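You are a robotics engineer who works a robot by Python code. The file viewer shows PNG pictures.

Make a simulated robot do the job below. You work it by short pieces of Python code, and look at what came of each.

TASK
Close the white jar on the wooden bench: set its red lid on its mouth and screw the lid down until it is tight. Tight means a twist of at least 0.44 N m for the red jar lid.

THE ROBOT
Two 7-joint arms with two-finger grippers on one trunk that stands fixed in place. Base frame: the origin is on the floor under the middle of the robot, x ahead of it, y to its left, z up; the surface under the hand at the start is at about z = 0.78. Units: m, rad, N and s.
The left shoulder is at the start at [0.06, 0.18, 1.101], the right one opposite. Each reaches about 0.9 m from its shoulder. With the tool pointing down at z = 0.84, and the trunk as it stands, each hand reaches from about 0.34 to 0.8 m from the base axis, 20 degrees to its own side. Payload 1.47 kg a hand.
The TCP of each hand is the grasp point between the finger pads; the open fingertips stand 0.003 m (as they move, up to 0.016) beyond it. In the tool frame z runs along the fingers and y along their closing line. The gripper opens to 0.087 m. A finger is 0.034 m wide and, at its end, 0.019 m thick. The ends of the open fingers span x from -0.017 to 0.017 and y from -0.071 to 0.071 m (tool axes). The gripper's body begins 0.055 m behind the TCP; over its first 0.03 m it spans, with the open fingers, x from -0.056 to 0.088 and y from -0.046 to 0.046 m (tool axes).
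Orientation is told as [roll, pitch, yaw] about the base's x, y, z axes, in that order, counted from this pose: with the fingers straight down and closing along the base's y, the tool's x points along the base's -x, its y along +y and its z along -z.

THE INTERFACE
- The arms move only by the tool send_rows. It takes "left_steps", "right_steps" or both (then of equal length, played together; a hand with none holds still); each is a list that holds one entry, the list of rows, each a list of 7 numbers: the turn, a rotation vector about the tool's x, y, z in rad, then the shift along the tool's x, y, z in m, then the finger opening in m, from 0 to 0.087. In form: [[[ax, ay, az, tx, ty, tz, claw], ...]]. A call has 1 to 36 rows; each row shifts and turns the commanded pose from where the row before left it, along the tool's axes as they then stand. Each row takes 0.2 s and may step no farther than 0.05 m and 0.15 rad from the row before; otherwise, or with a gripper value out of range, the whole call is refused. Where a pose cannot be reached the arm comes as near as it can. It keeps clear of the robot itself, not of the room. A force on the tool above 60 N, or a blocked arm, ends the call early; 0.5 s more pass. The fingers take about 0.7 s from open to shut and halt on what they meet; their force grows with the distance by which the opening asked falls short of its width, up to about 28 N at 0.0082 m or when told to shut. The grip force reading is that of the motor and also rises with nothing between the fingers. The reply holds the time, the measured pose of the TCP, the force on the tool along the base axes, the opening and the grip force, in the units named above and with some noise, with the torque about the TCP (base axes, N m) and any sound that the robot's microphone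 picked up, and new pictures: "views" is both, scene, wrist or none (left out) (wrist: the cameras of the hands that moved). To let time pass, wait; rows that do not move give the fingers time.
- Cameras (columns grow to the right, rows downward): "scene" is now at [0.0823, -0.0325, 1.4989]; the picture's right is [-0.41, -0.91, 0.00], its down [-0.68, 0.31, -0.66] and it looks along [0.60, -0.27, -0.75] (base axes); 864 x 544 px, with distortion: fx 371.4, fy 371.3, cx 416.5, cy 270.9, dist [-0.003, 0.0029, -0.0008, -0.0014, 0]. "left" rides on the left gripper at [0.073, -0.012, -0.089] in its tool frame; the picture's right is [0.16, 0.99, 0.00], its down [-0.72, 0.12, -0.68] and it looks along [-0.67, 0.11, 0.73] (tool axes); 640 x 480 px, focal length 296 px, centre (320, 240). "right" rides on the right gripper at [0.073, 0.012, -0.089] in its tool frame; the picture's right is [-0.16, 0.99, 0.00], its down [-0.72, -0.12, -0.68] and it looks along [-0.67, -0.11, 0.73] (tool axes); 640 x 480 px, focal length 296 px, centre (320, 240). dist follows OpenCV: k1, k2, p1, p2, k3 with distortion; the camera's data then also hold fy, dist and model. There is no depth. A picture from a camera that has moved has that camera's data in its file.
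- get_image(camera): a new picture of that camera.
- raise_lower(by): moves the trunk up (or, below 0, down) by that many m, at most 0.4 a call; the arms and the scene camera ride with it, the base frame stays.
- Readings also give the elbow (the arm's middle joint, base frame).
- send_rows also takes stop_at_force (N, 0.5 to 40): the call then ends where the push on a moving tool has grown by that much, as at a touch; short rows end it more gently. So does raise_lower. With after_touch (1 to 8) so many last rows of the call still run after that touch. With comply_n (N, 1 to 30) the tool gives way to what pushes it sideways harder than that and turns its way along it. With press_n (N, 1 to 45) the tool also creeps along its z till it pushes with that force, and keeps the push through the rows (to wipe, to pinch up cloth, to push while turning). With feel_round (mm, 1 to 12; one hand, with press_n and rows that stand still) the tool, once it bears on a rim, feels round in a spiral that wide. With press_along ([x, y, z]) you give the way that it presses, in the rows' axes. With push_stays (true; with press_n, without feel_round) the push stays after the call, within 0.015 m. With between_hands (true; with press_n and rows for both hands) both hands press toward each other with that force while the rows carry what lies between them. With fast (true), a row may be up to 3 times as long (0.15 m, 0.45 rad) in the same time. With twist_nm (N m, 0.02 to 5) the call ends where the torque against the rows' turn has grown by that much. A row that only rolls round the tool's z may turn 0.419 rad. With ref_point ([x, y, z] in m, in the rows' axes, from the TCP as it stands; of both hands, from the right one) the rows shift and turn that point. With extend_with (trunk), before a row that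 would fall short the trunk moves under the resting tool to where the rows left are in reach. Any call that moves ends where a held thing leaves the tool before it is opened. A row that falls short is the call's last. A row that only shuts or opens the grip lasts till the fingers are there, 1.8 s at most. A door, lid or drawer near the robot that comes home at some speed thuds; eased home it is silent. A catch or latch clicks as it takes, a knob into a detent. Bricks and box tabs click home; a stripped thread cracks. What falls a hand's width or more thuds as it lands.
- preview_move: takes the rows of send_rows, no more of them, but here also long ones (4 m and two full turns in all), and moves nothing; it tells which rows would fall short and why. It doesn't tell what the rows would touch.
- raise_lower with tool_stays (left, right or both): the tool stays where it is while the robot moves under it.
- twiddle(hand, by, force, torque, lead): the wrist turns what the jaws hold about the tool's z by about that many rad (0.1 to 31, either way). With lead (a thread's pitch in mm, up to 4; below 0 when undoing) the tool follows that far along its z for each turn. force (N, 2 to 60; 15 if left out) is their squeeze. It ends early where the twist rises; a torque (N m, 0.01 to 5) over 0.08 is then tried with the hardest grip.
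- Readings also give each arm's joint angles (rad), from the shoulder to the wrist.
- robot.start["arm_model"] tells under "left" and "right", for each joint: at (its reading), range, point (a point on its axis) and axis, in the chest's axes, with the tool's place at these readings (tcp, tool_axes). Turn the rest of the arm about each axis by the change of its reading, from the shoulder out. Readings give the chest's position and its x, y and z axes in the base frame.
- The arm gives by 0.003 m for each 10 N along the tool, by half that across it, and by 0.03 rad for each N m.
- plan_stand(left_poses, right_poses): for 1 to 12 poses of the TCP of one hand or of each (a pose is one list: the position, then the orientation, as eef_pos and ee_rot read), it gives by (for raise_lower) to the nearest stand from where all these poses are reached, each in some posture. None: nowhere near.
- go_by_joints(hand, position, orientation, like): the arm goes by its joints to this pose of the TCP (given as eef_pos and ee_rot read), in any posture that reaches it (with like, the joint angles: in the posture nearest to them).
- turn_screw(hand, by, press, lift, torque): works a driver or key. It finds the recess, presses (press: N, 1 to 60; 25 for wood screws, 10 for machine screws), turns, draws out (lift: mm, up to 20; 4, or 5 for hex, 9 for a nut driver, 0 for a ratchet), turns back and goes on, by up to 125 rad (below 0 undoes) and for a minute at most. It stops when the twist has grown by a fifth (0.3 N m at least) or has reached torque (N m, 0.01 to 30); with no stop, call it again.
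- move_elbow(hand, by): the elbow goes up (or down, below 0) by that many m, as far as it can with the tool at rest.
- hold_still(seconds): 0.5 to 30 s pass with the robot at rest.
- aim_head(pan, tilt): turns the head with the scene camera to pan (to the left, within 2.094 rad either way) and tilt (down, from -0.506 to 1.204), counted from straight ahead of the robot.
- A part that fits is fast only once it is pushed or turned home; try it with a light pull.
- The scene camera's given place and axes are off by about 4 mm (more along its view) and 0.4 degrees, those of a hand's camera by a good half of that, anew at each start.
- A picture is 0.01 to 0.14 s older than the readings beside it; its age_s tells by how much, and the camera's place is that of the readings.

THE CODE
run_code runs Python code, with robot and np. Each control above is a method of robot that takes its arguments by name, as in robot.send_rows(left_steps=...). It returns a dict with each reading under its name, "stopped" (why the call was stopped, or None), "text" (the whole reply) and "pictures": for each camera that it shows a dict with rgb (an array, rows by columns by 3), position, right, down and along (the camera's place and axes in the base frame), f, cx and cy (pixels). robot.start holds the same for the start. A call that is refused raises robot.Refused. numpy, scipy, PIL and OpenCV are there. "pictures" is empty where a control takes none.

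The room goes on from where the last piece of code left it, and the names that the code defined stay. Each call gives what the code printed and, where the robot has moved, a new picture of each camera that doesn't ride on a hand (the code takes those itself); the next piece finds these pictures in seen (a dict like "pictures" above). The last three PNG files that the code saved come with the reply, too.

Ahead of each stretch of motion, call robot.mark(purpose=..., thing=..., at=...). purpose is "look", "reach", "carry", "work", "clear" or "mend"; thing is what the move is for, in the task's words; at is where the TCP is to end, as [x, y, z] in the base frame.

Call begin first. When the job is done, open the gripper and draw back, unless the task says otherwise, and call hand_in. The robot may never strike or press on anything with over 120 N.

Request:
begin()

```text
The code runs in /workdir/runs/start0.
time: 0.0
left_eef_pos: [0.5808, 0.1792, 1.1208]
left_ee_rot: [-0.001, 0.0, 0.0]
left_force: [0.3, -0.9, -0.1]
left_ft_torque: [0.03, 0.04, -0.03]
left_width: 0.0867
left_grasp_force: 0.2
left_joint angles: [-0.138, 0.49, 0.0, 1.503, -0.37, 1.222, 0.279]
left_elbow: [0.2622, 0.2579, 1.3941]
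right_eef_pos: [0.4869, -0.3026, 1.0804]
right_ee_rot: [-0.001, 0.0, 0.0]
right_force: [-0.1, -0.3, 0.3]
right_ft_torque: [-0.02, -0.02, 0.01]
right_width: 0.0869
right_grasp_force: 0.1
right_joint angles: [-0.019, 0.243, -0.175, 1.873, -0.363, 1.007, 0.042]
right_elbow: [0.1821, -0.3019, 1.4222]
trunk travel left (down, up): [-0.1, 0.13]
chest position: [0.0294, -0.0011, 1.0998]
chest axes: [[1.0, 0.0, 0.0], [0.0, 1.0, 0.0], [0.0, 0.0, 1.0]]
head pan, tilt: [-0.422, 0.846]
at 0 s; pictures: scene
```

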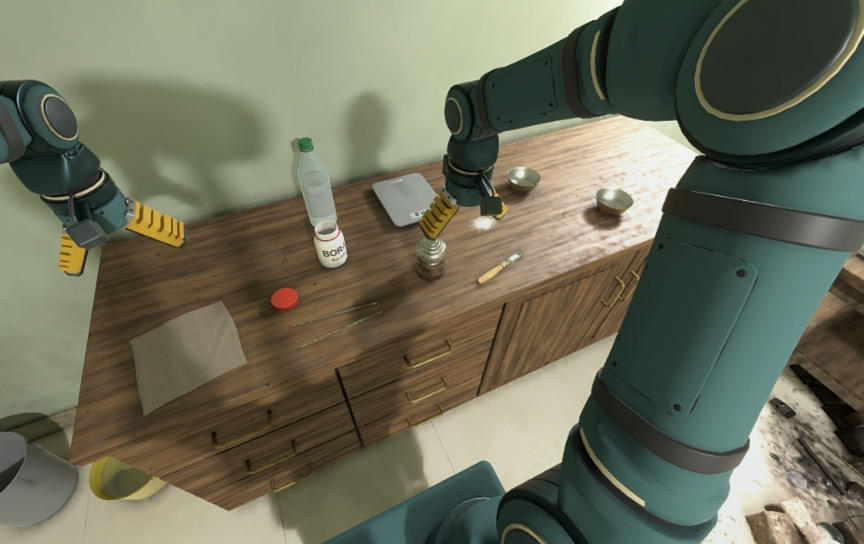

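```python
from PIL import Image
import cv2, json
print(robot.start.keys())
print({k:v for k,v in robot.start.items() if k not in('pictures','text')})
P={}
for c in ['scene','left','right']:
    r=robot.get_image(camera=c)
    p=r['pictures'][c]; P[c]=p
    print(c,{k:v for k,v in p.items() if k!='rgb'})
    Image.fromarray(p['rgb']).save(f'{c}.png')
im=Image.fromarray(P['scene']['rgb']).crop((230,120,470,360)).resize((1200,1200),Image.LANCZOS); im.save('scene.png')
```

```text
dict_keys(['stopped', 'text', 'time', 'left_eef_pos', 'left_ee_rot', 'left_force', 'left_ft_torque', 'left_width', 'left_grasp_force', 'left_joint angles', 'left_elbow', 'right_eef_pos', 'right_ee_rot', 'right_force', 'right_ft_torque', 'right_width', 'right_grasp_force', 'right_joint angles', 'right_elbow', 'trunk travel left (down, up)', 'chest position', 'chest axes', 'head pan, tilt', 'pictures', 'arm_model'])
{'stopped': None, 'time': 0.0, 'left_eef_pos': [0.5808, 0.1792, 1.1208], 'left_ee_rot': [-0.001, 0.0, 0.0], 'left_force': [0.3, -0.9, -0.1], 'left_ft_torque': [0.03, 0.04, -0.03], 'left_width': 0.0867, 'left_grasp_force': 0.2, 'left_joint angles': [-0.138, 0.49, 0.0, 1.503, -0.37, 1.222, 0.279], 'left_elbow': [0.2622, 0.2579, 1.3941], 'right_eef_pos': [0.4869, -0.3026, 1.0804], 'right_ee_rot': [-0.001, 0.0, 0.0], 'right_force': [-0.1, -0.3, 0.3], 'right_ft_torque': [-0.02, -0.02, 0.01], 'right_width': 0.0869, 'right_grasp_force': 0.1, 'right_joint angles': [-0.019, 0.243, -0.175, 1.873, -0.363, 1.007, 0.042], 'right_elbow': [0.1821, -0.3019, 1.4222], 'trunk travel left (down, up)': [-0.1, 0.13], 'chest position': [0.0294, -0.0011, 1.0998], 'chest axes': [[1.0, 0.0, 0.0], [0.0, 1.0, 0.0], [0.0, 0.0, 1.0]], 'head pan, tilt': [-0.422, 0.846], 'arm_model': {'left': {'at': [-0.13771, 0.49079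, 0.0007, 1.50273, -0.37018, 1.22138, 0.27908], 'range': [[-2.25147, 2.25147], [-1.46608, 2.05949], [-2.56563, 2.56563], [0.03491, 2.56563], [-2.86234, 2.86234], [-2.00713, 2.00713], [-3.00197, 3.00197]], 'point': [[0.03, 0.1229, -0.1556], [0.03, 0.1797, 0.0], [0.081, 0.2061, 0.0929], [0.2327, 0.2573, 0.2946], [0.3451, 0.2392, 0.2907], [0.5514, 0.18, 0.2125], [0.5514, 0.18, 0.1425]], 'axis': [[0.0, 0.3429, 0.9394], [0.1373, 0.9305, -0.3397], [-0.4668, -0.2416, -0.8507], [0.138, 0.9303, -0.34], [-0.9033, 0.259, 0.3422], [0.2757, 0.9613, 0.0001], [-0.0001, 0.0, 1.0]], 'slides': [False, False, False, False, False, False, False], 'tcp': [0.5515, 0.18, 0.0201], 'tool_axes': [[-1.0, 0.0001, -0.0001], [0.0001, 1.0, 0.0], [0.0001, 0.0, -1.0]]}, 'right': {'at': [-0.0192, 0.24173, -0.17418, 1.87309, -0.36233, 1.00723, 0.04259], 'range': [[-2.25147, 2.25147], [-1.46608, 2.05949], [-2.56563, 2.56563], [0.03491, 2.56563], [-2.86234, 2.86234], [-2.00713, 2.00713], [-3.00197, 3.00197]], 'point': [[0.03, -0.1229, -0.1556], [0.03, -0.1797, 0.0], [0.0561, -0.2156, 0.0998], [0.1531, -0.3017, 0.3223], [0.2632, -0.3104, 0.2945], [0.4562, -0.3021, 0.1724], [0.4562, -0.3021, 0.1024]], 'axis': [[0.0, 0.3429, -0.9394], [-0.0192, 0.9392, 0.3428], [0.2394, -0.3286, 0.9136], [0.1494, 0.9422, 0.2998], [0.8446, 0.036, -0.5343], [-0.0425, 0.9991, 0.0002], [0.0, 0.0002, -1.0]], 'slides': [False, False, False, False, False, False, False], 'tcp': [0.4562, -0.3021, -0.02], 'tool_axes': [[-1.0, 0.0, 0.0], [0.0, 1.0, 0.0002], [0.0, 0.0002, -1.0]]}}}
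scene {'position': array([ 0.0823, -0.0325,  1.4989]), 'right': array([-0.4101, -0.912 ,  0.    ]), 'down': array([-0.6826,  0.307 , -0.6632]), 'along': array([ 0.6048, -0.272 , -0.7485]), 'f': 371.4, 'cx': 416.5, 'cy': 270.9, 'fy': 371.3, 'dist': array([-0.003 ,  0.0029, -0.0008, -0.0014,  0.    ]), 'model': 'radial', 'age_s': 0.105}
left {'position': array([0.5067, 0.1691, 1.2097]), 'right': array([-1.586e-01,  9.874e-01,  4.000e-04]), 'down': array([0.7235, 0.116 , 0.6805]), 'along': array([ 0.6718,  0.1082, -0.7327]), 'f': 296.1, 'cx': 320.0, 'cy': 240.0, 'age_s': 0.118}
right {'position': array([ 0.4124, -0.291 ,  1.1695]), 'right': array([ 1.603e-01,  9.870e-01, -5.000e-04]), 'down': array([ 0.7237, -0.1172,  0.6801]), 'along': array([ 0.6712, -0.1095, -0.7331]), 'f': 296.1, 'cx': 320.0, 'cy': 240.0, 'age_s': 0.122}
at 0 s; pictures: left.png, right.png, scene.png
```

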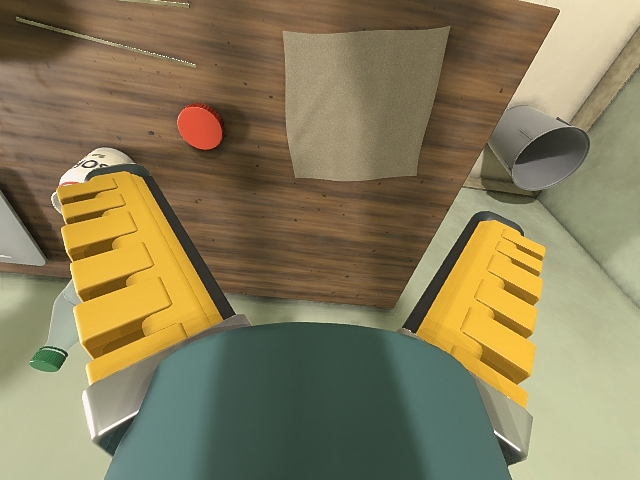

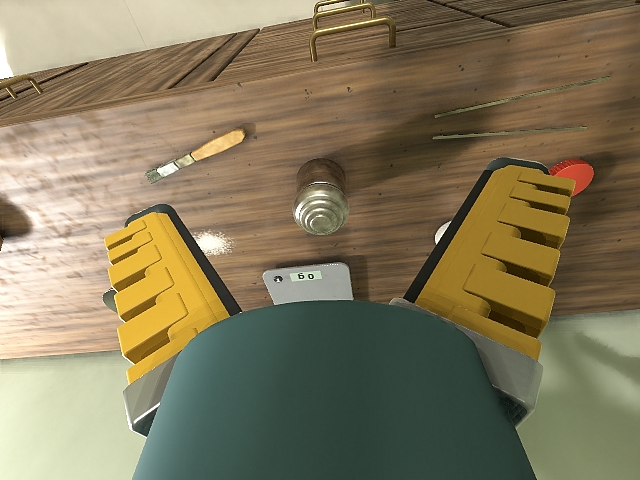

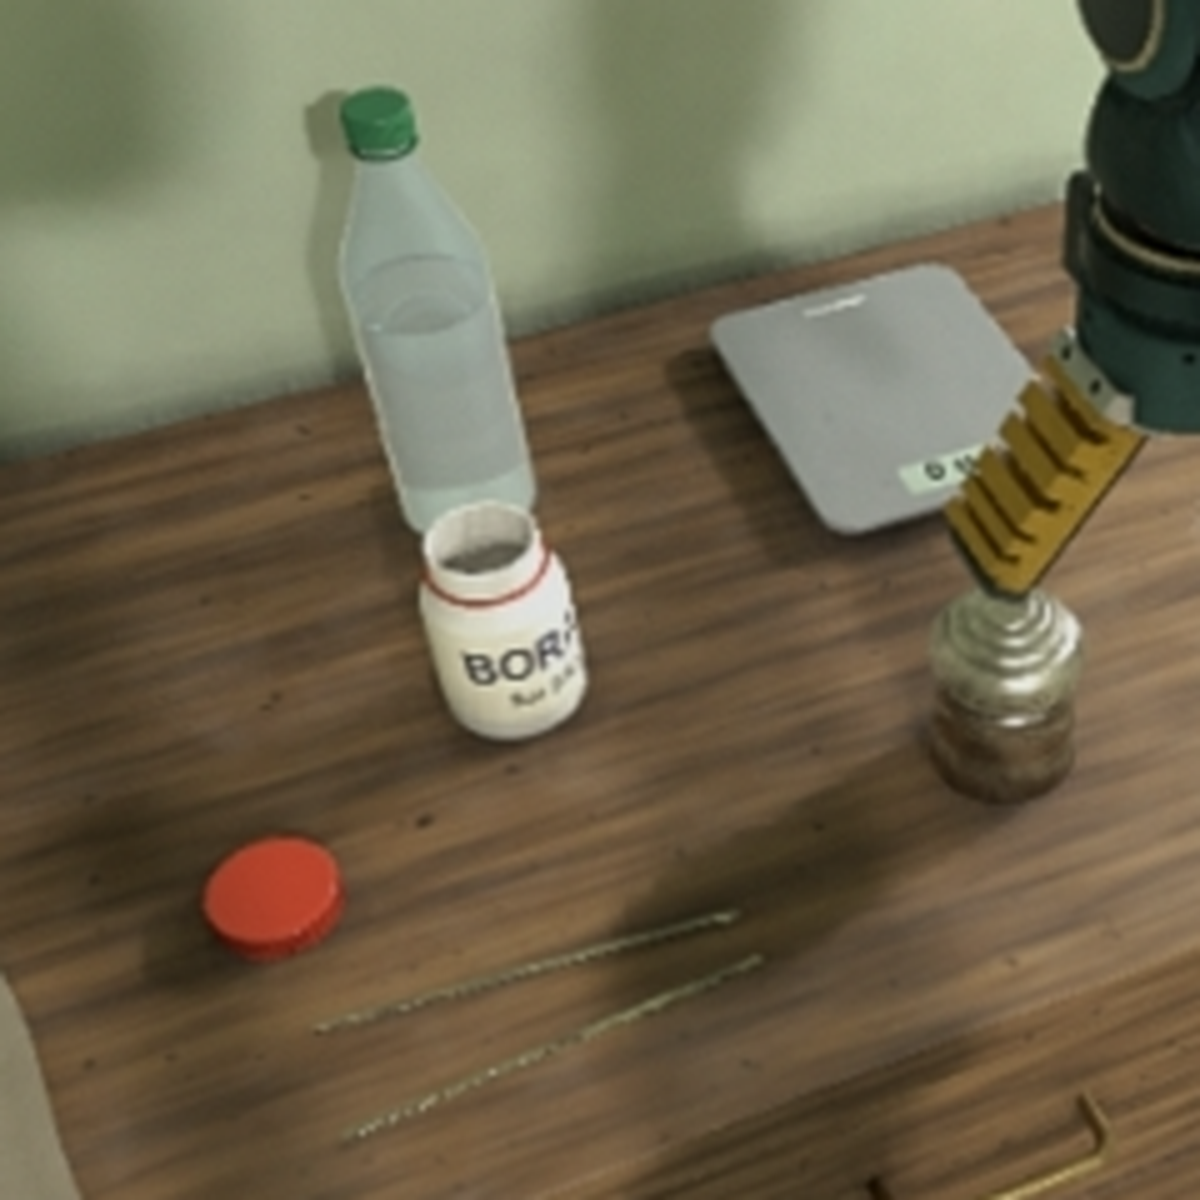

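```python
from scipy.spatial.transform import Rotation as Rot
from scipy.optimize import least_squares
def ray(p,u,v):
    K=np.array([[p['f'],0,p['cx']],[0,p.get('fy',p['f']),p['cy']],[0,0,1]])
    d=p.get('dist')
    if d is not None:
        x,y=cv2.undistortPoints(np.array([[[u,v]]],float),K,np.array(d,float))[0,0]
    else:
        x,y=(u-p['cx'])/p['f'],(v-p['cy'])/p['f']
    r=x*np.array(p['right'])+y*np.array(p['down'])+np.array(p['along'])
    return r/np.linalg.norm(r)
def proj(p,X):
    X=np.atleast_2d(np.array(X,float))-p['position']
    R=np.array([p['right'],p['down'],p['along']])
    c=X@R.T
    K=np.array([[p['f'],0,p['cx']],[0,p.get('fy',p['f']),p['cy']],[0,0,1]])
    d=p.get('dist'); d=np.zeros(5) if d is None else np.array(d,float)
    return cv2.projectPoints(c.reshape(-1,1,3),np.zeros(3),np.zeros(3),K,d)[0][:,0,:]
def onz(p,u,v,z):
    r=ray(p,u,v); return p['position']+r*(z-p['position'][2])/r[2]
def tri(obs):
    A=np.zeros((3,3));b=np.zeros(3)
    for p,u,v in obs:
        r=ray(p,u,v);M=np.eye(3)-np.outer(r,r);A+=M;b+=M@p['position']
    X=np.linalg.solve(A,b)
    return X,[np.round(proj(p,X)[0]-[u,v],1) for p,u,v in obs]
def zoom(p,box,s,name,pts=None):
    im=Image.fromarray(p['rgb']).crop(box).resize(((box[2]-box[0])*s,(box[3]-box[1])*s),Image.BICUBIC)
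    if pts is not None:
        a=np.array(im)
        for (u,v) in pts:
            cv2.circle(a,(int(round((u+.5-box[0])*s)),int(round((v+.5-box[1])*s))),1,(0,255,0),-1)
        im=Image.fromarray(a)
    im.save(name)
print(tri([(P['scene'],284.5,298),(P['left'],199,128)]))
print(tri([(P['scene'],377,303),(P['left'],17,19),(P['right'],433,137)]))
print(tri([(P['scene'],294,326),(P['left'],196,66),(P['right'],587,127)]))
print(tri([(P['scene'],305,142),(P['left'],45,366)]))
print(onz(P['scene'],326.5,228,0.87),onz(P['scene'],333,257,0.78))
zoom(P['scene'],(300,205,360,275),14,'a.png')
zoom(P['left'],(30,90,250,230),5,'b.png')
zoom(P['scene'],(255,275,315,325),14,'c.png')
```

```text
(array([0.69503446, 0.03133699, 0.80382424]), [array([ 0.3, -0.6]), array([ 0.8, -0.9])])
(array([ 0.60557471, -0.16710217,  0.78402001]), [array([ 1.1, -0.5]), array([ 1.8, -1.7]), array([1. , 1.3])])
(array([0.62287886, 0.02960856, 0.78348549]), [array([ 0.1, -0.4]), array([ 0.6, -1.3]), array([-0.4,  0.6])])
(array([ 0.94410249, -0.12620203,  1.0365466 ]), [array([-0.2, -0.4]), array([ 0. , -0.8])])
[ 0.81497855 -0.11361197  0.87      ] [ 0.79992801 -0.11058774  0.78      ]
at 0 s; pictures: a.png, b.png, c.png
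```

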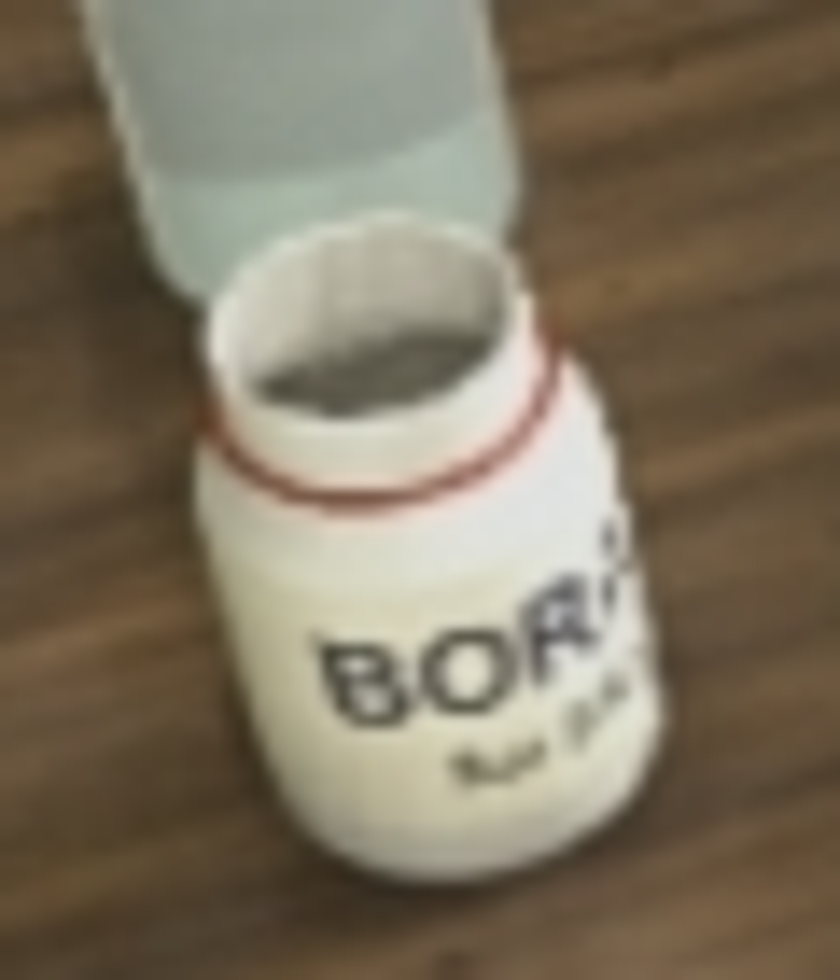

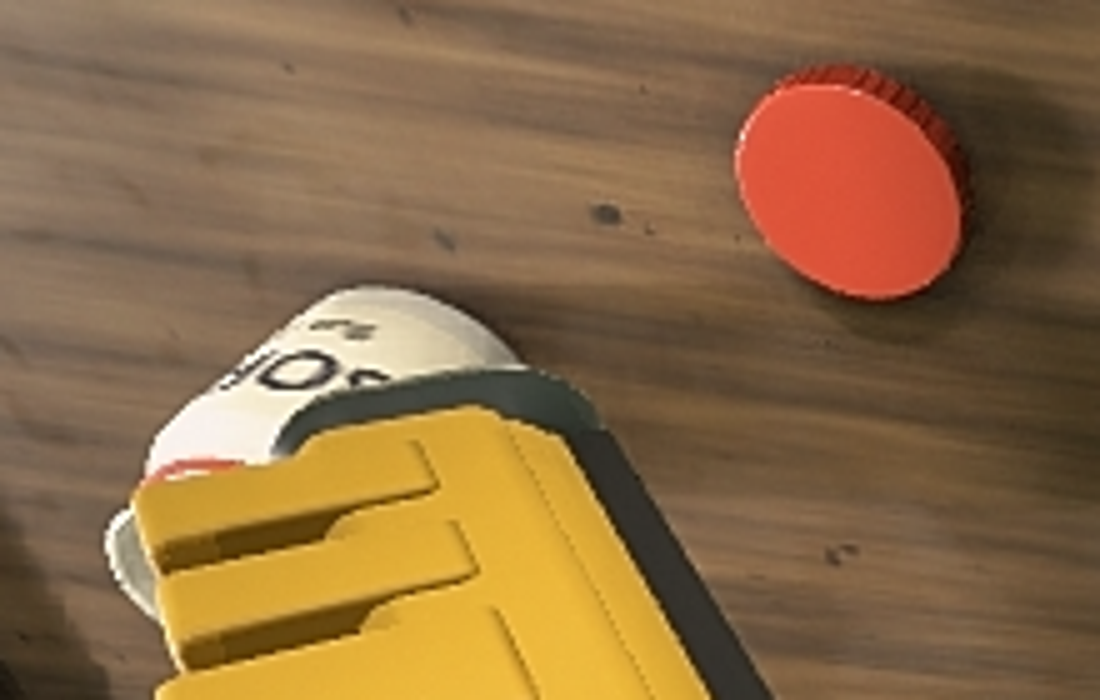

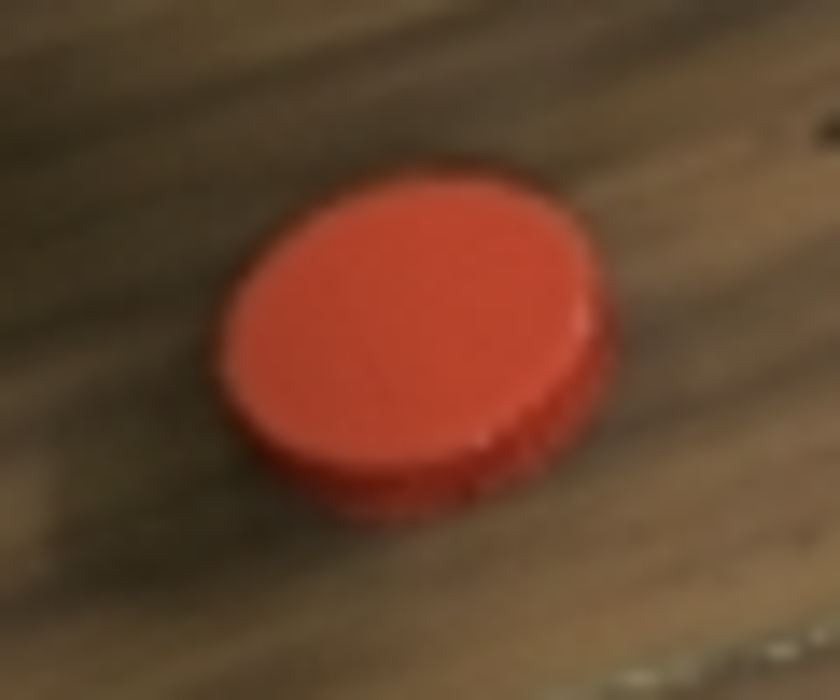

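```python
def zp(box,s,pts): return np.array([[box[0]+x/s-.5,box[1]+y/s-.5] for x,y in pts])
def circ(c,r,n=180):
    t=np.linspace(0,2*np.pi,n,endpoint=False)
    return np.c_[c[0]+r*np.cos(t),c[1]+r*np.sin(t),np.full(n,c[2])]
def cres(p,pts,c,r):
    # signed px-ish residual of pts to horizontal circle
    q=proj(p,circ(c,r,720))
    out=[]
    for u,v in pts:
        X=onz(p,u,v,c[2]); sg=np.sign(np.hypot(*(X[:2]-c[:2]))-r)
        d=np.linalg.norm(q-[u,v],axis=1); i=d.argmin()
        t=q[(i+1)%720]-q[i-1]; t/=np.linalg.norm(t)
        e=np.array([u,v])-q[i]
        out.append(sg*abs(e[0]*t[1]-e[1]*t[0]))
    return np.array(out)
lidS=zp((255,275),14,[(220,360),(260,268),(340,198),(440,172),(540,200),(595,290),(560,380),(480,440),(380,468),(280,445)])
lidL=zp((30,90),5,[(735,165),(755,110),(810,84),(880,98),(940,150),(963,215),(945,270),(880,298),(810,278),(755,228)])
f=lambda x: np.r_[cres(P['scene'],lidS,x[:3],x[3]),cres(P['left'],lidL,x[:3],x[3])]
s=least_squares(f,[0.695,0.031,0.80,0.03],x_scale=0.001,diff_step=1e-4);print('lid',s.x,np.round(s.fun,1))
mouthS=zp((300,205),14,[(207,340),(235,280),(300,232),(390,212),(470,228),(522,275),(500,345),(430,402),(335,428),(245,405)])
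ringS=zp((300,205),14,[(208,420),(240,468),(290,493),(350,503),(430,487),(500,447),(545,390),(552,350)])
for z in [0.87,0.88,0.89,0.90]:
    s=least_squares(lambda x:cres(P['scene'],mouthS,np.array([x[0],x[1],z]),x[2]),[0.8,-0.11,0.03],x_scale=0.001,diff_step=1e-4);print('mouth',z,s.x)
    s=least_squares(lambda x:cres(P['scene'],ringS,np.array([x[0],x[1],z-0.015]),x[2]),[0.8,-0.11,0.03],x_scale=0.001,diff_step=1e-4);print('ring',z-0.015,s.x)
botS=zp((300,205),14,[(290,810),(340,858),(400,880),(460,882),(540,858),(610,810),(655,750)])
for z in [0.783,0.79]:
    s=least_squares(lambda x:cres(P['scene'],botS,np.array([x[0],x[1],z]),x[2]),[0.8,-0.11,0.03],x_scale=0.001,diff_step=1e-4);print('bot',z,s.x)
print(tri([(P['scene'],430,243),(P['right'],320,217)]))
for yaw in [0,-0.5,0.5]:
  print(robot.plan_stand(left_poses=[[0.795,-0.11,0.89,0,0,yaw]])['text'])
print(robot.plan_stand(right_poses=[[0.795,-0.11,0.89,0,0,0]])['text'])
```

```text
lid [0.69605507 0.03196123 0.80586219 0.03021133] [ 0.7 -0.2 -0.  -0.1 -0.7 -0.3  0.3  0.5  0.9  0.8  0.3 -0.2 -0.5 -0.4
 -0.3 -0.2 -0.2 -0.   0.1  0.6]
mouth 0.87 [ 0.81934735 -0.11229907  0.02816702]
ring 0.855 [ 0.8187415  -0.11178657  0.031162  ]
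mouth 0.88 [ 0.80762772 -0.1110302   0.02771914]
ring 0.865 [ 0.80730472 -0.11055614  0.030678  ]
mouth 0.89 [ 0.79590926 -0.10976199  0.02727115]
ring 0.875 [ 0.79586691 -0.1093244   0.03019374]
mouth 0.9 [ 0.78418847 -0.10849247  0.02682338]
ring 0.885 [ 0.78442261 -0.10809189  0.02970668]
bot 0.783 [ 0.79558257 -0.10933887  0.0355153 ]
bot 0.79 [ 0.78860237 -0.10858763  0.03516464]
(array([ 0.65273876, -0.32805516,  0.87020136]), [array([1.3, 1.7]), array([1.6, 3.5])])
by: None
by: None
by: None
by: None
at 0 s; pictures: scene
```

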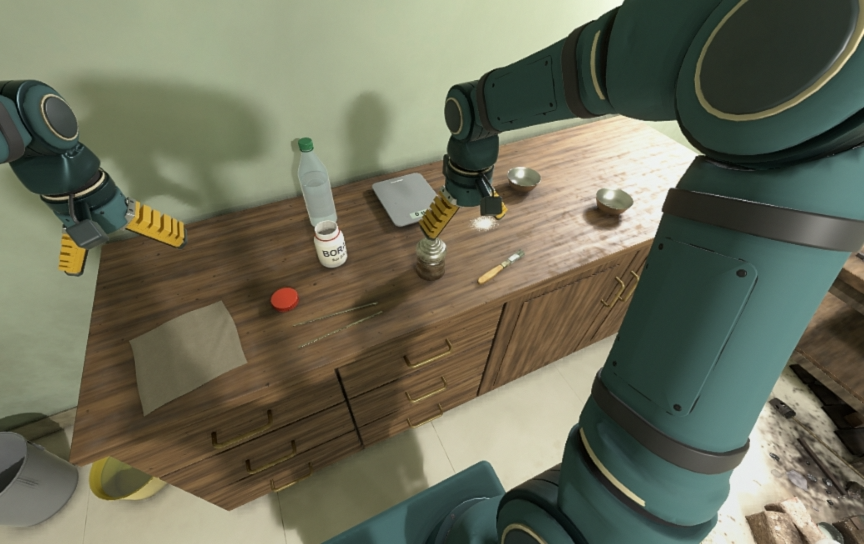

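```python
R0=np.diag([-1.,1,-1])
def Rof(rpy): return Rot.from_euler('xyz',rpy).as_matrix()@R0
def rpyof(R): return Rot.from_matrix(R@R0.T).as_euler('xyz')
st=robot.start
def totool(hand,X,rd=st):
    return (np.array(X)-rd[hand+'_eef_pos'])@Rof(rd[hand+'_ee_rot'])
def onx(p,hand,u,v,x,rd=st):
    R=Rof(rd[hand+'_ee_rot']); o=totool(hand,p['position'],rd); r=ray(p,u,v)@R
    return o+r*(x-o[0])/r[0]
for (u,v) in [(235,315),(148,172),(222,320),(140,178),(402,328),(472,215),(415,332),(482,222),(62,190),(88,370),(545,247),(527,405)]:
    print(u,v,np.round(onx(P['left'],'left',u,v,0.017),4),np.round(onx(P['left'],'left',u,v,-0.017),4))
zoom(P['scene'],(0,70,210,290),5,'a.png')
zoom(P['scene'],(400,70,540,250),6,'b.png')
zoom(P['left'],(30,140,290,460),4,'c.png')
```

```text
235 315 [ 0.017  -0.0194 -0.0533] [-0.017  -0.0249 -0.0322]
148 172 [ 0.017  -0.0571 -0.0039] [-0.017  -0.085   0.0467]
222 320 [ 0.017  -0.0218 -0.0548] [-0.017  -0.0287 -0.0345]
140 178 [ 0.017  -0.0579 -0.0078] [-0.017  -0.0863  0.0405]
402 328 [ 0.017  0.018 -0.053] [-0.017   0.0348 -0.0316]
472 215 [ 0.017   0.0552 -0.0037] [-0.017   0.0941  0.047 ]
415 332 [ 0.017   0.021  -0.0537] [-0.017   0.0395 -0.0328]
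482 222 [ 0.017   0.0576 -0.0073] [-0.017   0.0979  0.0413]
62 190 [ 0.017  -0.0742 -0.0184] [-0.017  -0.1123  0.0235]
88 370 [ 0.017  -0.0417 -0.0666] [-0.017  -0.0604 -0.0533]
545 247 [ 0.017   0.0764 -0.017 ] [-0.017   0.128   0.0258]
527 405 [ 0.017  0.041 -0.068] [-0.017   0.0714 -0.0556]
at 0 s; pictures: a.png, b.png, c.png
```

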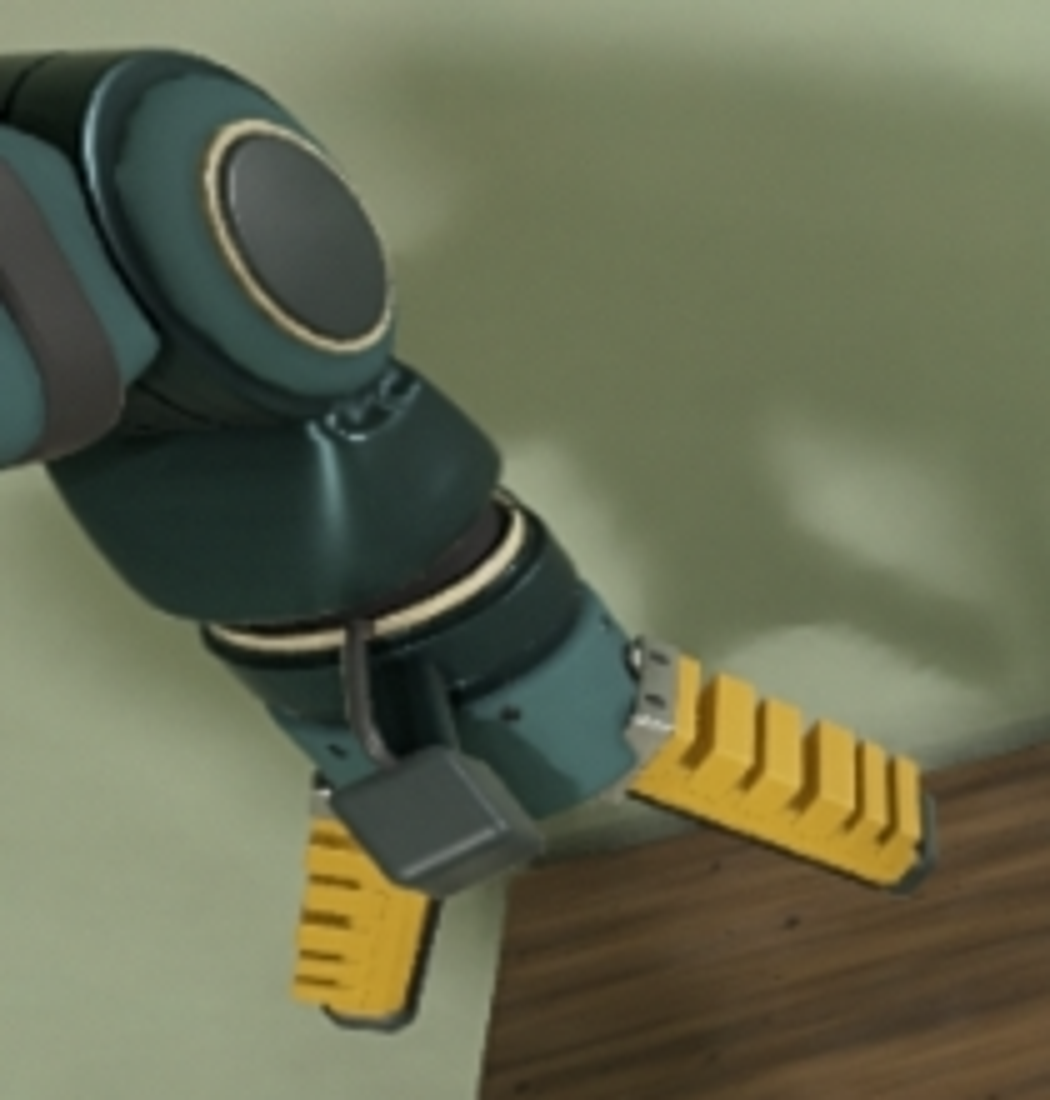

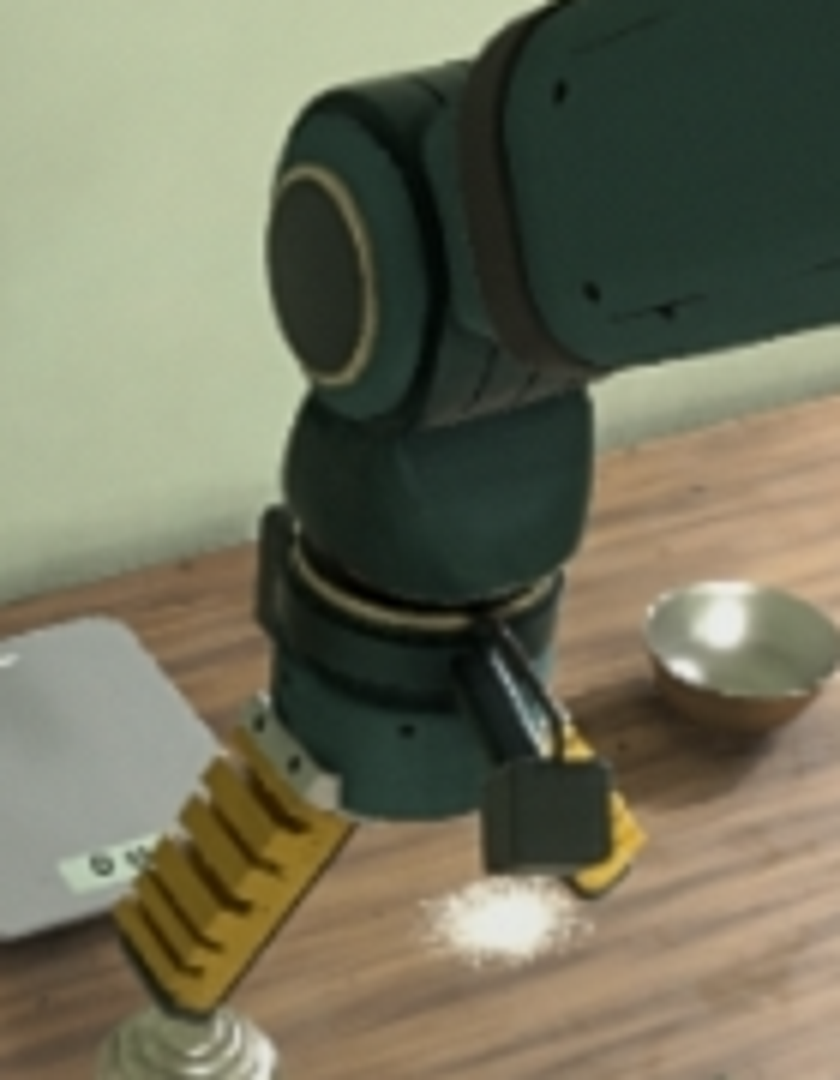

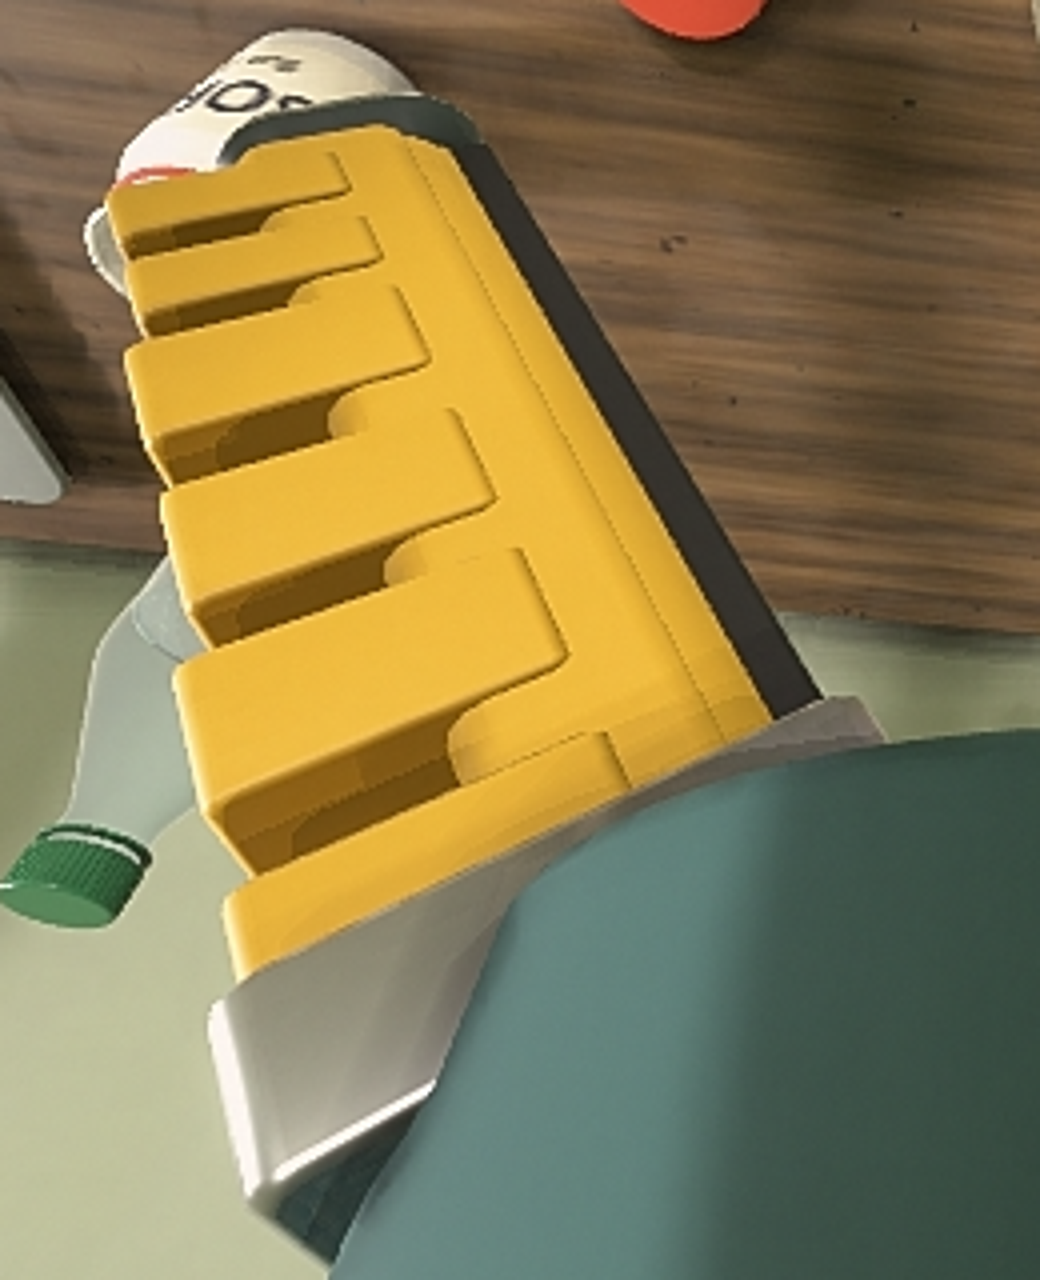

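```python
AM=st['arm_model']
def fk(hand,q,chest=np.array(st['chest position']),full=False):
    m=AM[hand]; R=np.eye(3); t=np.zeros(3); pts=[]; axs=[]
    for i in range(7):
        a=np.array(m['axis'][i]); a=a/np.linalg.norm(a); p=np.array(m['point'][i])
        pts.append(R@p+t+chest); axs.append(R@a)
        Ri=Rot.from_rotvec(a*(q[i]-m['at'][i])).as_matrix()
        t=t+R@(p-Ri@p); R=R@Ri
    X=R@np.array(m['tcp'])+t+chest; Rt=R@np.array(m['tool_axes']).T
    return (X,Rt,np.array(pts),np.array(axs)) if full else (X,Rt)
def ik(hand,X,R,q0,w=0.002,chest=np.array(st['chest position'])):
    rg=np.array(AM[hand]['range']); q0=np.array(q0,float)
    def f(q):
        x,r=fk(hand,q,chest); return np.r_[x-X,0.2*Rot.from_matrix(r@R.T).as_rotvec(),w*(q-q0)]
    s=least_squares(f,np.clip(q0,rg[:,0]+.03,rg[:,1]-.03),bounds=(rg[:,0]+.02,rg[:,1]-.02))
    return s.x,np.linalg.norm(s.fun[:6])
def Rside(psi,dip):
    z=np.array([np.cos(psi)*np.cos(dip),np.sin(psi)*np.cos(dip),-np.sin(dip)])
    x=np.array([np.cos(psi)*np.sin(dip),np.sin(psi)*np.sin(dip),np.cos(dip)])
    return np.c_[x,np.cross(z,x),z]
for x in [0.77,0.76,0.75,0.74,0.73,0.72]:
    print('R',x,robot.plan_stand(right_poses=[[x,-0.11,0.90,0,0,0]])['text'], ik('right',[x,-0.11,0.90],R0,st['right_joint angles']))
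for x,y in [(0.70,-0.11),(0.68,-0.11),(0.70,-0.05),(0.72,-0.0)]:
    print('L',x,y,robot.plan_stand(left_poses=[[x,y,0.90,0,0,0]])['text'])
print(robot.plan_stand(right_poses=[[0.696,0.032,0.80,0,0,0]])['text'],ik('right',[0.696,0.032,0.80],R0,st['right_joint angles']))
J=np.array([0.793,-0.109,0.835])
for hand,psis in [('left',[-30,-45,-60,-75]),('right',[15,30,45])]:
  for psi in psis:
    R=Rside(np.radians(psi),np.radians(10)); X=J-0.01*R[:,2]
    print(hand,psi,robot.plan_stand(**{hand+'_poses':[list(X)+list(rpyof(R))]})['text'])
    for sg in (1,-1):
        q0=np.array(st[hand+'_joint angles']); q0[4]=sg*1.0; q0[6]=-sg*2.0; q0[5]=-0.8
        for s7 in (1,-1):
            q0[6]=s7*2
            q,e=ik(hand,X,R,q0); print('   ',np.round(q,2),round(e,4),np.round(fk(hand,q,full=True)[2][3],2))
```

```text
R 0.77 by: None (array([-0.09911262,  1.5073479 , -0.08655199,  0.22434343, -0.26482686,
        1.42243049,  0.1298174 ]), np.float64(0.007267426901121648))
R 0.76 by: None (array([-0.10392391,  1.4646284 , -0.08498531,  0.31458381, -0.26782462,
        1.39987622,  0.14384466]), np.float64(0.0007335039168915897))
R 0.75 by: None (array([-0.1161084 ,  1.35137891, -0.09018713,  0.55288084, -0.27180095,
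        1.28196933,  0.17837551]), np.float64(0.0001880966326365167))
R 0.74 by: None (array([-0.12457667,  1.2860926 , -0.09450571,  0.69116631, -0.27545967,
        1.21250424,  0.19949568]), np.float64(0.0001205770641243465))
R 0.73 by: None (array([-0.13200735,  1.23568211, -0.09849966,  0.79852031, -0.27914107,
        1.15839328,  0.21662944]), np.float64(8.988593062563391e-05))
R 0.72 by: 0.0 (array([-0.1390093 ,  1.19315175, -0.1024449 ,  0.8895563 , -0.28281416,
        1.1123875 ,  0.23172439]), np.float64(7.132514834649198e-05))
L 0.7 -0.11 by: None
L 0.68 -0.11 by: None
L 0.7 -0.05 by: None
L 0.72 -0.0 by: None
by: None (array([-0.28722485,  1.47480298, -0.10091339,  0.74275864, -0.27491058,
        1.03776424,  0.42634783]), np.float64(0.0001005385521228319))
left -30 by: -0.1
    [-0.06  1.51  0.21  1.11 -0.44 -0.67  2.85] 0.0001 [0.42 0.15 1.1 ]
    [-0.49  1.59 -0.59  1.11 -0.18 -0.83 -2.76] 0.0 [0.39 0.02 1.12]
    [ 0.04  1.54  0.38  1.11 -0.48 -0.62  2.69] 0.0 [0.42 0.17 1.08]
    [-0.35  1.53 -0.33  1.11 -0.28 -0.79 -2.98] 0.0001 [0.41 0.06 1.12]
left -45 by: -0.1
    [ 0.32  1.73  0.93  1.   -1.47 -0.21  2.98] 0.0027 [0.41 0.23 1.  ]
    [-0.43  1.64 -0.72  0.99 -0.52 -0.96 -2.46] 0.0001 [0.4  0.04 1.09]
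    [ 0.33  1.74  0.97  1.   -1.51 -0.18  2.98] 0.0025 [0.41 0.23 0.99]
    [-0.19  1.53 -0.19  0.99 -0.85 -0.77 -2.75] 0.0 [0.42 0.11 1.1 ]
left -60 by: -0.1
    [0.14 1.67 0.54 0.69 0.98 0.6  0.87] 0.0001 [0.42 0.18 1.03]
    [-0.35  1.78 -0.99  0.69 -0.64 -1.13 -2.16] 0.0001 [0.4  0.06 1.04]
    [ 0.36  1.7   0.96  1.09 -1.57 -0.14  2.98] 0.0478 [0.41 0.25 1.  ]
    [-0.13  1.63 -0.23  0.69 -1.32 -0.89 -2.35] 0.0001 [0.42 0.12 1.06]
left -75 by: None
    [-0.    1.82  0.19  0.22  1.02  1.02  1.19] 0.0166 [0.4  0.13 0.98]
    [-0.13  1.9  -1.34  0.22 -0.58 -1.17 -1.92] 0.0166 [0.4  0.13 0.98]
    [ 0.35  1.64  0.88  1.15 -1.57 -0.17  2.98] 0.0937 [0.41 0.25 1.02]
    [-0.07  1.83 -0.41  0.22 -1.5  -1.08 -1.97] 0.0166 [0.4  0.13 0.98]
right 15 by: -0.1
    [ 0.16  1.3   0.08  1.38 -0.4  -0.86  2.89] 0.0001 [ 0.42 -0.25  1.14]
    [-0.3   1.43 -0.64  1.38 -0.17 -1.   -2.78] 0.0 [ 0.41 -0.11  1.15]
    [ 0.27  1.32  0.24  1.38 -0.43 -0.81  2.76] 0.0 [ 0.41 -0.28  1.12]
    [-0.16  1.35 -0.41  1.38 -0.26 -0.97 -2.98] 0.0001 [ 0.42 -0.16  1.16]
right 30 by: -0.1
    [ 0.46  1.37  0.47  1.28 -1.03 -0.57  2.98] 0.0003 [ 0.39 -0.33  1.09]
    [-0.23  1.46 -0.73  1.28 -0.5  -1.12 -2.57] 0.0 [ 0.42 -0.13  1.13]
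    [ 0.47  1.37  0.47  1.28 -1.04 -0.56  2.98] 0.0001 [ 0.39 -0.33  1.09]
    [ 0.    1.33 -0.3   1.28 -0.73 -0.95 -2.85] 0.0 [ 0.42 -0.21  1.14]
right 45 by: -0.1
    [ 0.71  1.55  0.95  1.28 -1.56 -0.19  2.98] 0.0341 [ 0.35 -0.38  1.01]
    [-0.18  1.57 -0.91  1.08 -0.67 -1.29 -2.35] 0.0001 [ 0.42 -0.14  1.09]
    [ 0.71  1.56  0.95  1.28 -1.57 -0.19  2.98] 0.0341 [ 0.35 -0.38  1.01]
    [ 0.1   1.38 -0.26  1.08 -1.17 -1.   -2.59] 0.0 [ 0.42 -0.24  1.12]
at 0 s; pictures: scene
```

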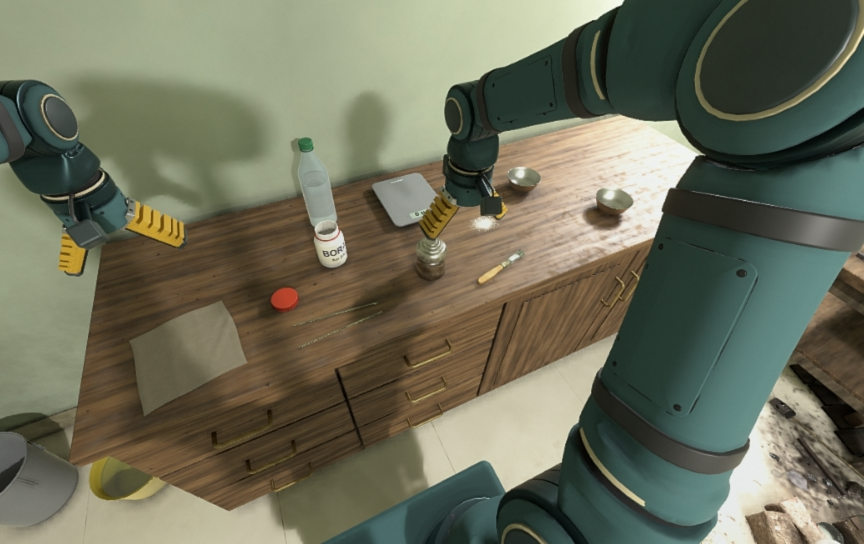

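```python
from scipy.spatial.transform import Slerp
def rows_from(poses,X0,Rr0):
    # poses: list of (X,R,claw) -> rows
    rows=[];X=np.array(X0,float);R=Rr0
    for Xn,Rn,c in poses:
        rows.append([*Rot.from_matrix(R.T@Rn).as_rotvec(),*(R.T@(np.array(Xn)-X)),c]); X=np.array(Xn,float);R=Rn
    return [[float(v) for v in r] for r in rows]
def seg(X0,Ra,X1,Rb,n,c):
    sl=Slerp([0,1],Rot.from_matrix([Ra,Rb]))
    return [(np.array(X0)+(np.array(X1)-X0)*k/n,sl(k/n).as_matrix(),c) for k in range(1,n+1)]
XL=np.array(st['left_eef_pos']);XR=np.array(st['right_eef_pos'])
def prev(hand,poses,X0,Rr0=R0):
    r=robot.preview_move(**{hand+'_steps':[rows_from(poses,X0,Rr0)]}); return r
r=prev('right',seg(XR,R0,[0.696,0.032,0.80],R0,12,0.08)+seg([0.696,0.032,0.80],R0,[0.75,-0.11,0.92],R0,6,0.08),XR);print(r)
for hand,psi in [('right',20),('right',30),('right',40),('left',-35),('left',-45),('left',-55)]:
    X0=XL if hand=='left' else XR
    R=Rside(np.radians(psi),np.radians(10)); X=J-0.01*R[:,2]; pre=X-0.08*R[:,2]+[0,0,0.03]
    print(hand,psi,np.degrees(Rot.from_matrix(R@R0.T).magnitude()))
    print(prev(hand,seg(X0,R0,pre,R,24,0.087)+seg(pre,R,X,R,4,0.087),X0)['text'])
```

```text
{'stopped': None, 'text': 'every row is in reach', 'every row is in reach': '', 'pictures': {}}
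right 20 164.71145988741114
every row is in reach
right 30 157.12874035970202
every row is in reach
right 40 149.622151240127
every row is in reach
left -35 153.36417101667078
every row is in reach
left -45 145.90642558533983
every row is in reach
left -55 138.56997195106067
every row is in reach
at 0 s; pictures: scene
```

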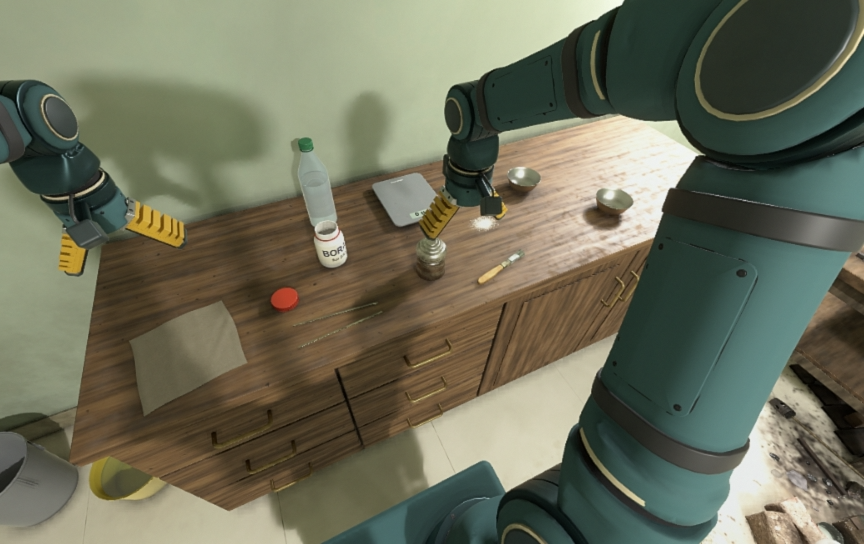

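```python
def Rdown(yaw_deg): return Rof([0,0,np.radians(yaw_deg)])
def yawseg(X0,y0,X1,y1,n,c): return [(np.array(X0)+(np.array(X1)-X0)*k/n,Rdown(y0+(y1-y0)*k/n),c) for k in range(1,n+1)]
def both(Lp,Rp,XL0,RL0,XR0,RR0):
    return dict(left_steps=[rows_from(Lp,XL0,RL0)],right_steps=[rows_from(Rp,XR0,RR0)])
for psi,dip,zz in [(-45,3,0.845),(-40,3,0.845),(-50,0,0.847)]:
    RS=Rside(np.radians(psi),np.radians(dip)); h=RS[:,2]
    Jc=np.array([0.793,-0.109,zz]); Jw=np.array([0.722,-0.112,zz])
    W=np.array([0.62,0.17,0.93]); G=Jc-0.010*h; pre=G-0.07*h+[0,0,0.012]; G2=Jw-0.010*h
    lid=np.array([0.696,0.032,0.801]); Y=172
    Lp=seg(XL,R0,W,RS,8,.087)+seg(W,RS,W,RS,3,.087)+seg(W,RS,pre,RS,4,.087)+seg(pre,RS,G,RS,2,.087)+seg(G,RS,G2,RS,2,.065)+seg(G2,RS,G2,RS,14,.065)
    a=lid+[0,0,0.075]; b=lid+[0,0,0.12]; c=np.array([Jw[0],Jw[1],1.0]); d=np.array([Jw[0],Jw[1],0.893])
    Rp=yawseg(XR,0,a,Y,8,.08)+yawseg(a,Y,lid,Y,1,.08)+yawseg(lid,Y,b,Y,2,.055)+yawseg(b,Y,c,Y,2,.055)+yawseg(c,Y,c,Y,6,.055)+yawseg(c,Y,d,Y,2,.055)+yawseg(d,Y,d,Y-320,12,.055)
    try: print(psi,robot.preview_move(**both(Lp,Rp,XL,R0,XR,R0))['text'])
    except Exception as e: print(e)
```

```text
-45 every row is in reach
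-40 every row is in reach
-50 every row is in reach
at 0 s; pictures: scene
```

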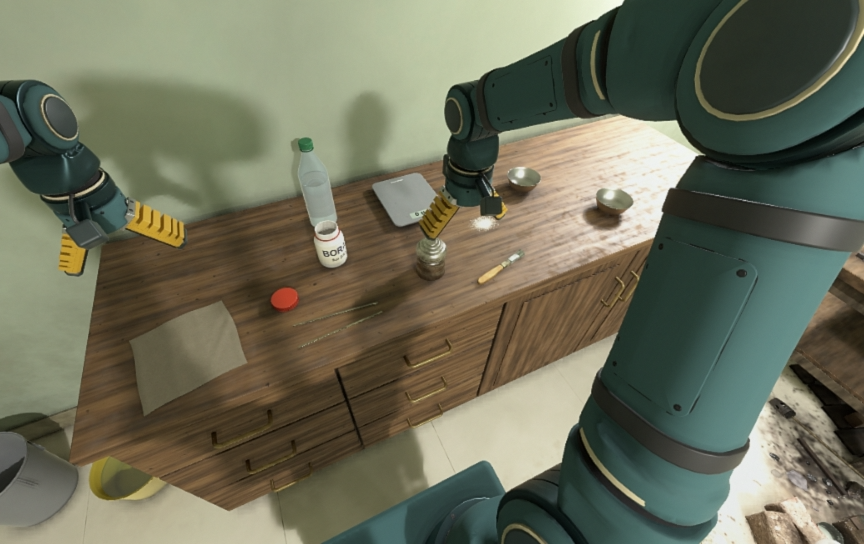

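```python
def prof(n,ramp=0.22):
    t=(np.arange(n)+.5)/n; v=np.minimum(1,np.minimum(t,1-t)/ramp); v=np.sin(v*np.pi/2); return np.cumsum(v)/v.sum()
def bez(pts,s):
    p=[np.array(q,float) for q in pts]
    while len(p)>1: p=[(1-s)*p[i]+s*p[i+1] for i in range(len(p)-1)]
    return p[0]
def path(pts,Ra,Rb,n,c0,c1=None,ramp=0.22,rv=None):
    c1=c0 if c1 is None else c1
    if rv is None: rv=Rot.from_matrix(Rb@Ra.T).as_rotvec()
    return [(bez(pts,s),Rot.from_rotvec(np.array(rv)*s).as_matrix()@Ra,c0+(c1-c0)*s) for s in prof(n,ramp)]
last=dict(st)
def pose(h,rd=None):
    rd=rd or last
    return np.array(rd[h+'_eef_pos']),Rof(rd[h+'_ee_rot'])
def show(r):
    global last
    last=r
    print('\n'.join(l for l in r['text'].split('\n') if not l.startswith(('chest axes','head pan','trunk travel'))))
def go(L=None,Rr=None,preview=False,**kw):
    a={}
    if L: a['left_steps']=[rows_from(L,*pose('left'))]
    if Rr: a['right_steps']=[rows_from(Rr,*pose('right'))]
    if preview: print(robot.preview_move(**a)['text']); return
    r=robot.send_rows(**a,**kw); show(r); return r
def pics(*cs):
    out={}
    for c in cs:
        r=robot.get_image(camera=c); out[c]=r['pictures'][c]; out[c]['rd']={k:v for k,v in r.items() if k!='pictures'}
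        Image.fromarray(out[c]['rgb']).save(c+'.png')
    return out
RS=Rside(np.radians(-45),np.radians(2)); h=RS[:,2]
W=np.array([0.595,0.15,0.92]); A=np.array([0.696,0.032,0.865])
Lp=path([XL,W],pose('left')[1],RS,24,0.087)
Rp=path([XR,[0.66,-0.02,0.99],A],pose('right')[1],Rdown(170),24,0.087,0.08,ramp=0.2)
print(np.abs(np.linalg.norm(np.array(rows_from(Rp,*pose('right')))[:,:3],axis=1)).max())
go(Lp,Rp,preview=True)
robot.mark(purpose='reach',thing='red lid',at=A.tolist())
r=go(Lp,Rp)
P1=pics('left','right')
```

```text
0.1444498818705194
every row is in reach
time: 5.3
left_eef_pos: [0.5949, 0.1505, 0.9191]
left_ee_rot: [-0.106, 1.538, 2.249]
left_force: [0.1, -0.4, 0.4]
left_ft_torque: [0.02, -0.03, -0.02]
left_width: 0.0867
left_grasp_force: 0.1
left_joint angles: [0.789, 1.011, 0.49, 1.97, 1.778, 0.843, -0.14]
left_elbow: [0.302, 0.4418, 1.1802]
right_eef_pos: [0.6941, 0.032, 0.8644]
right_ee_rot: [0.001, 0.003, 2.967]
right_force: [0.1, -1.0, 0.6]
right_ft_torque: [-0.04, -0.02, 0.0]
right_width: 0.0807
right_grasp_force: 1.3
right_joint angles: [-0.129, 1.368, 0.398, 0.84, -0.806, 1.189, -2.334]
right_elbow: [0.4213, -0.1379, 1.1565]
left joints allow a turn about the tool's z of: [2.967, -3.142]
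right joints allow a turn about the tool's z of: [5.76, -0.698]
chest position: [0.0293, -0.0012, 1.0999]
at 5 s; pictures: scene, left.png, right.png
```

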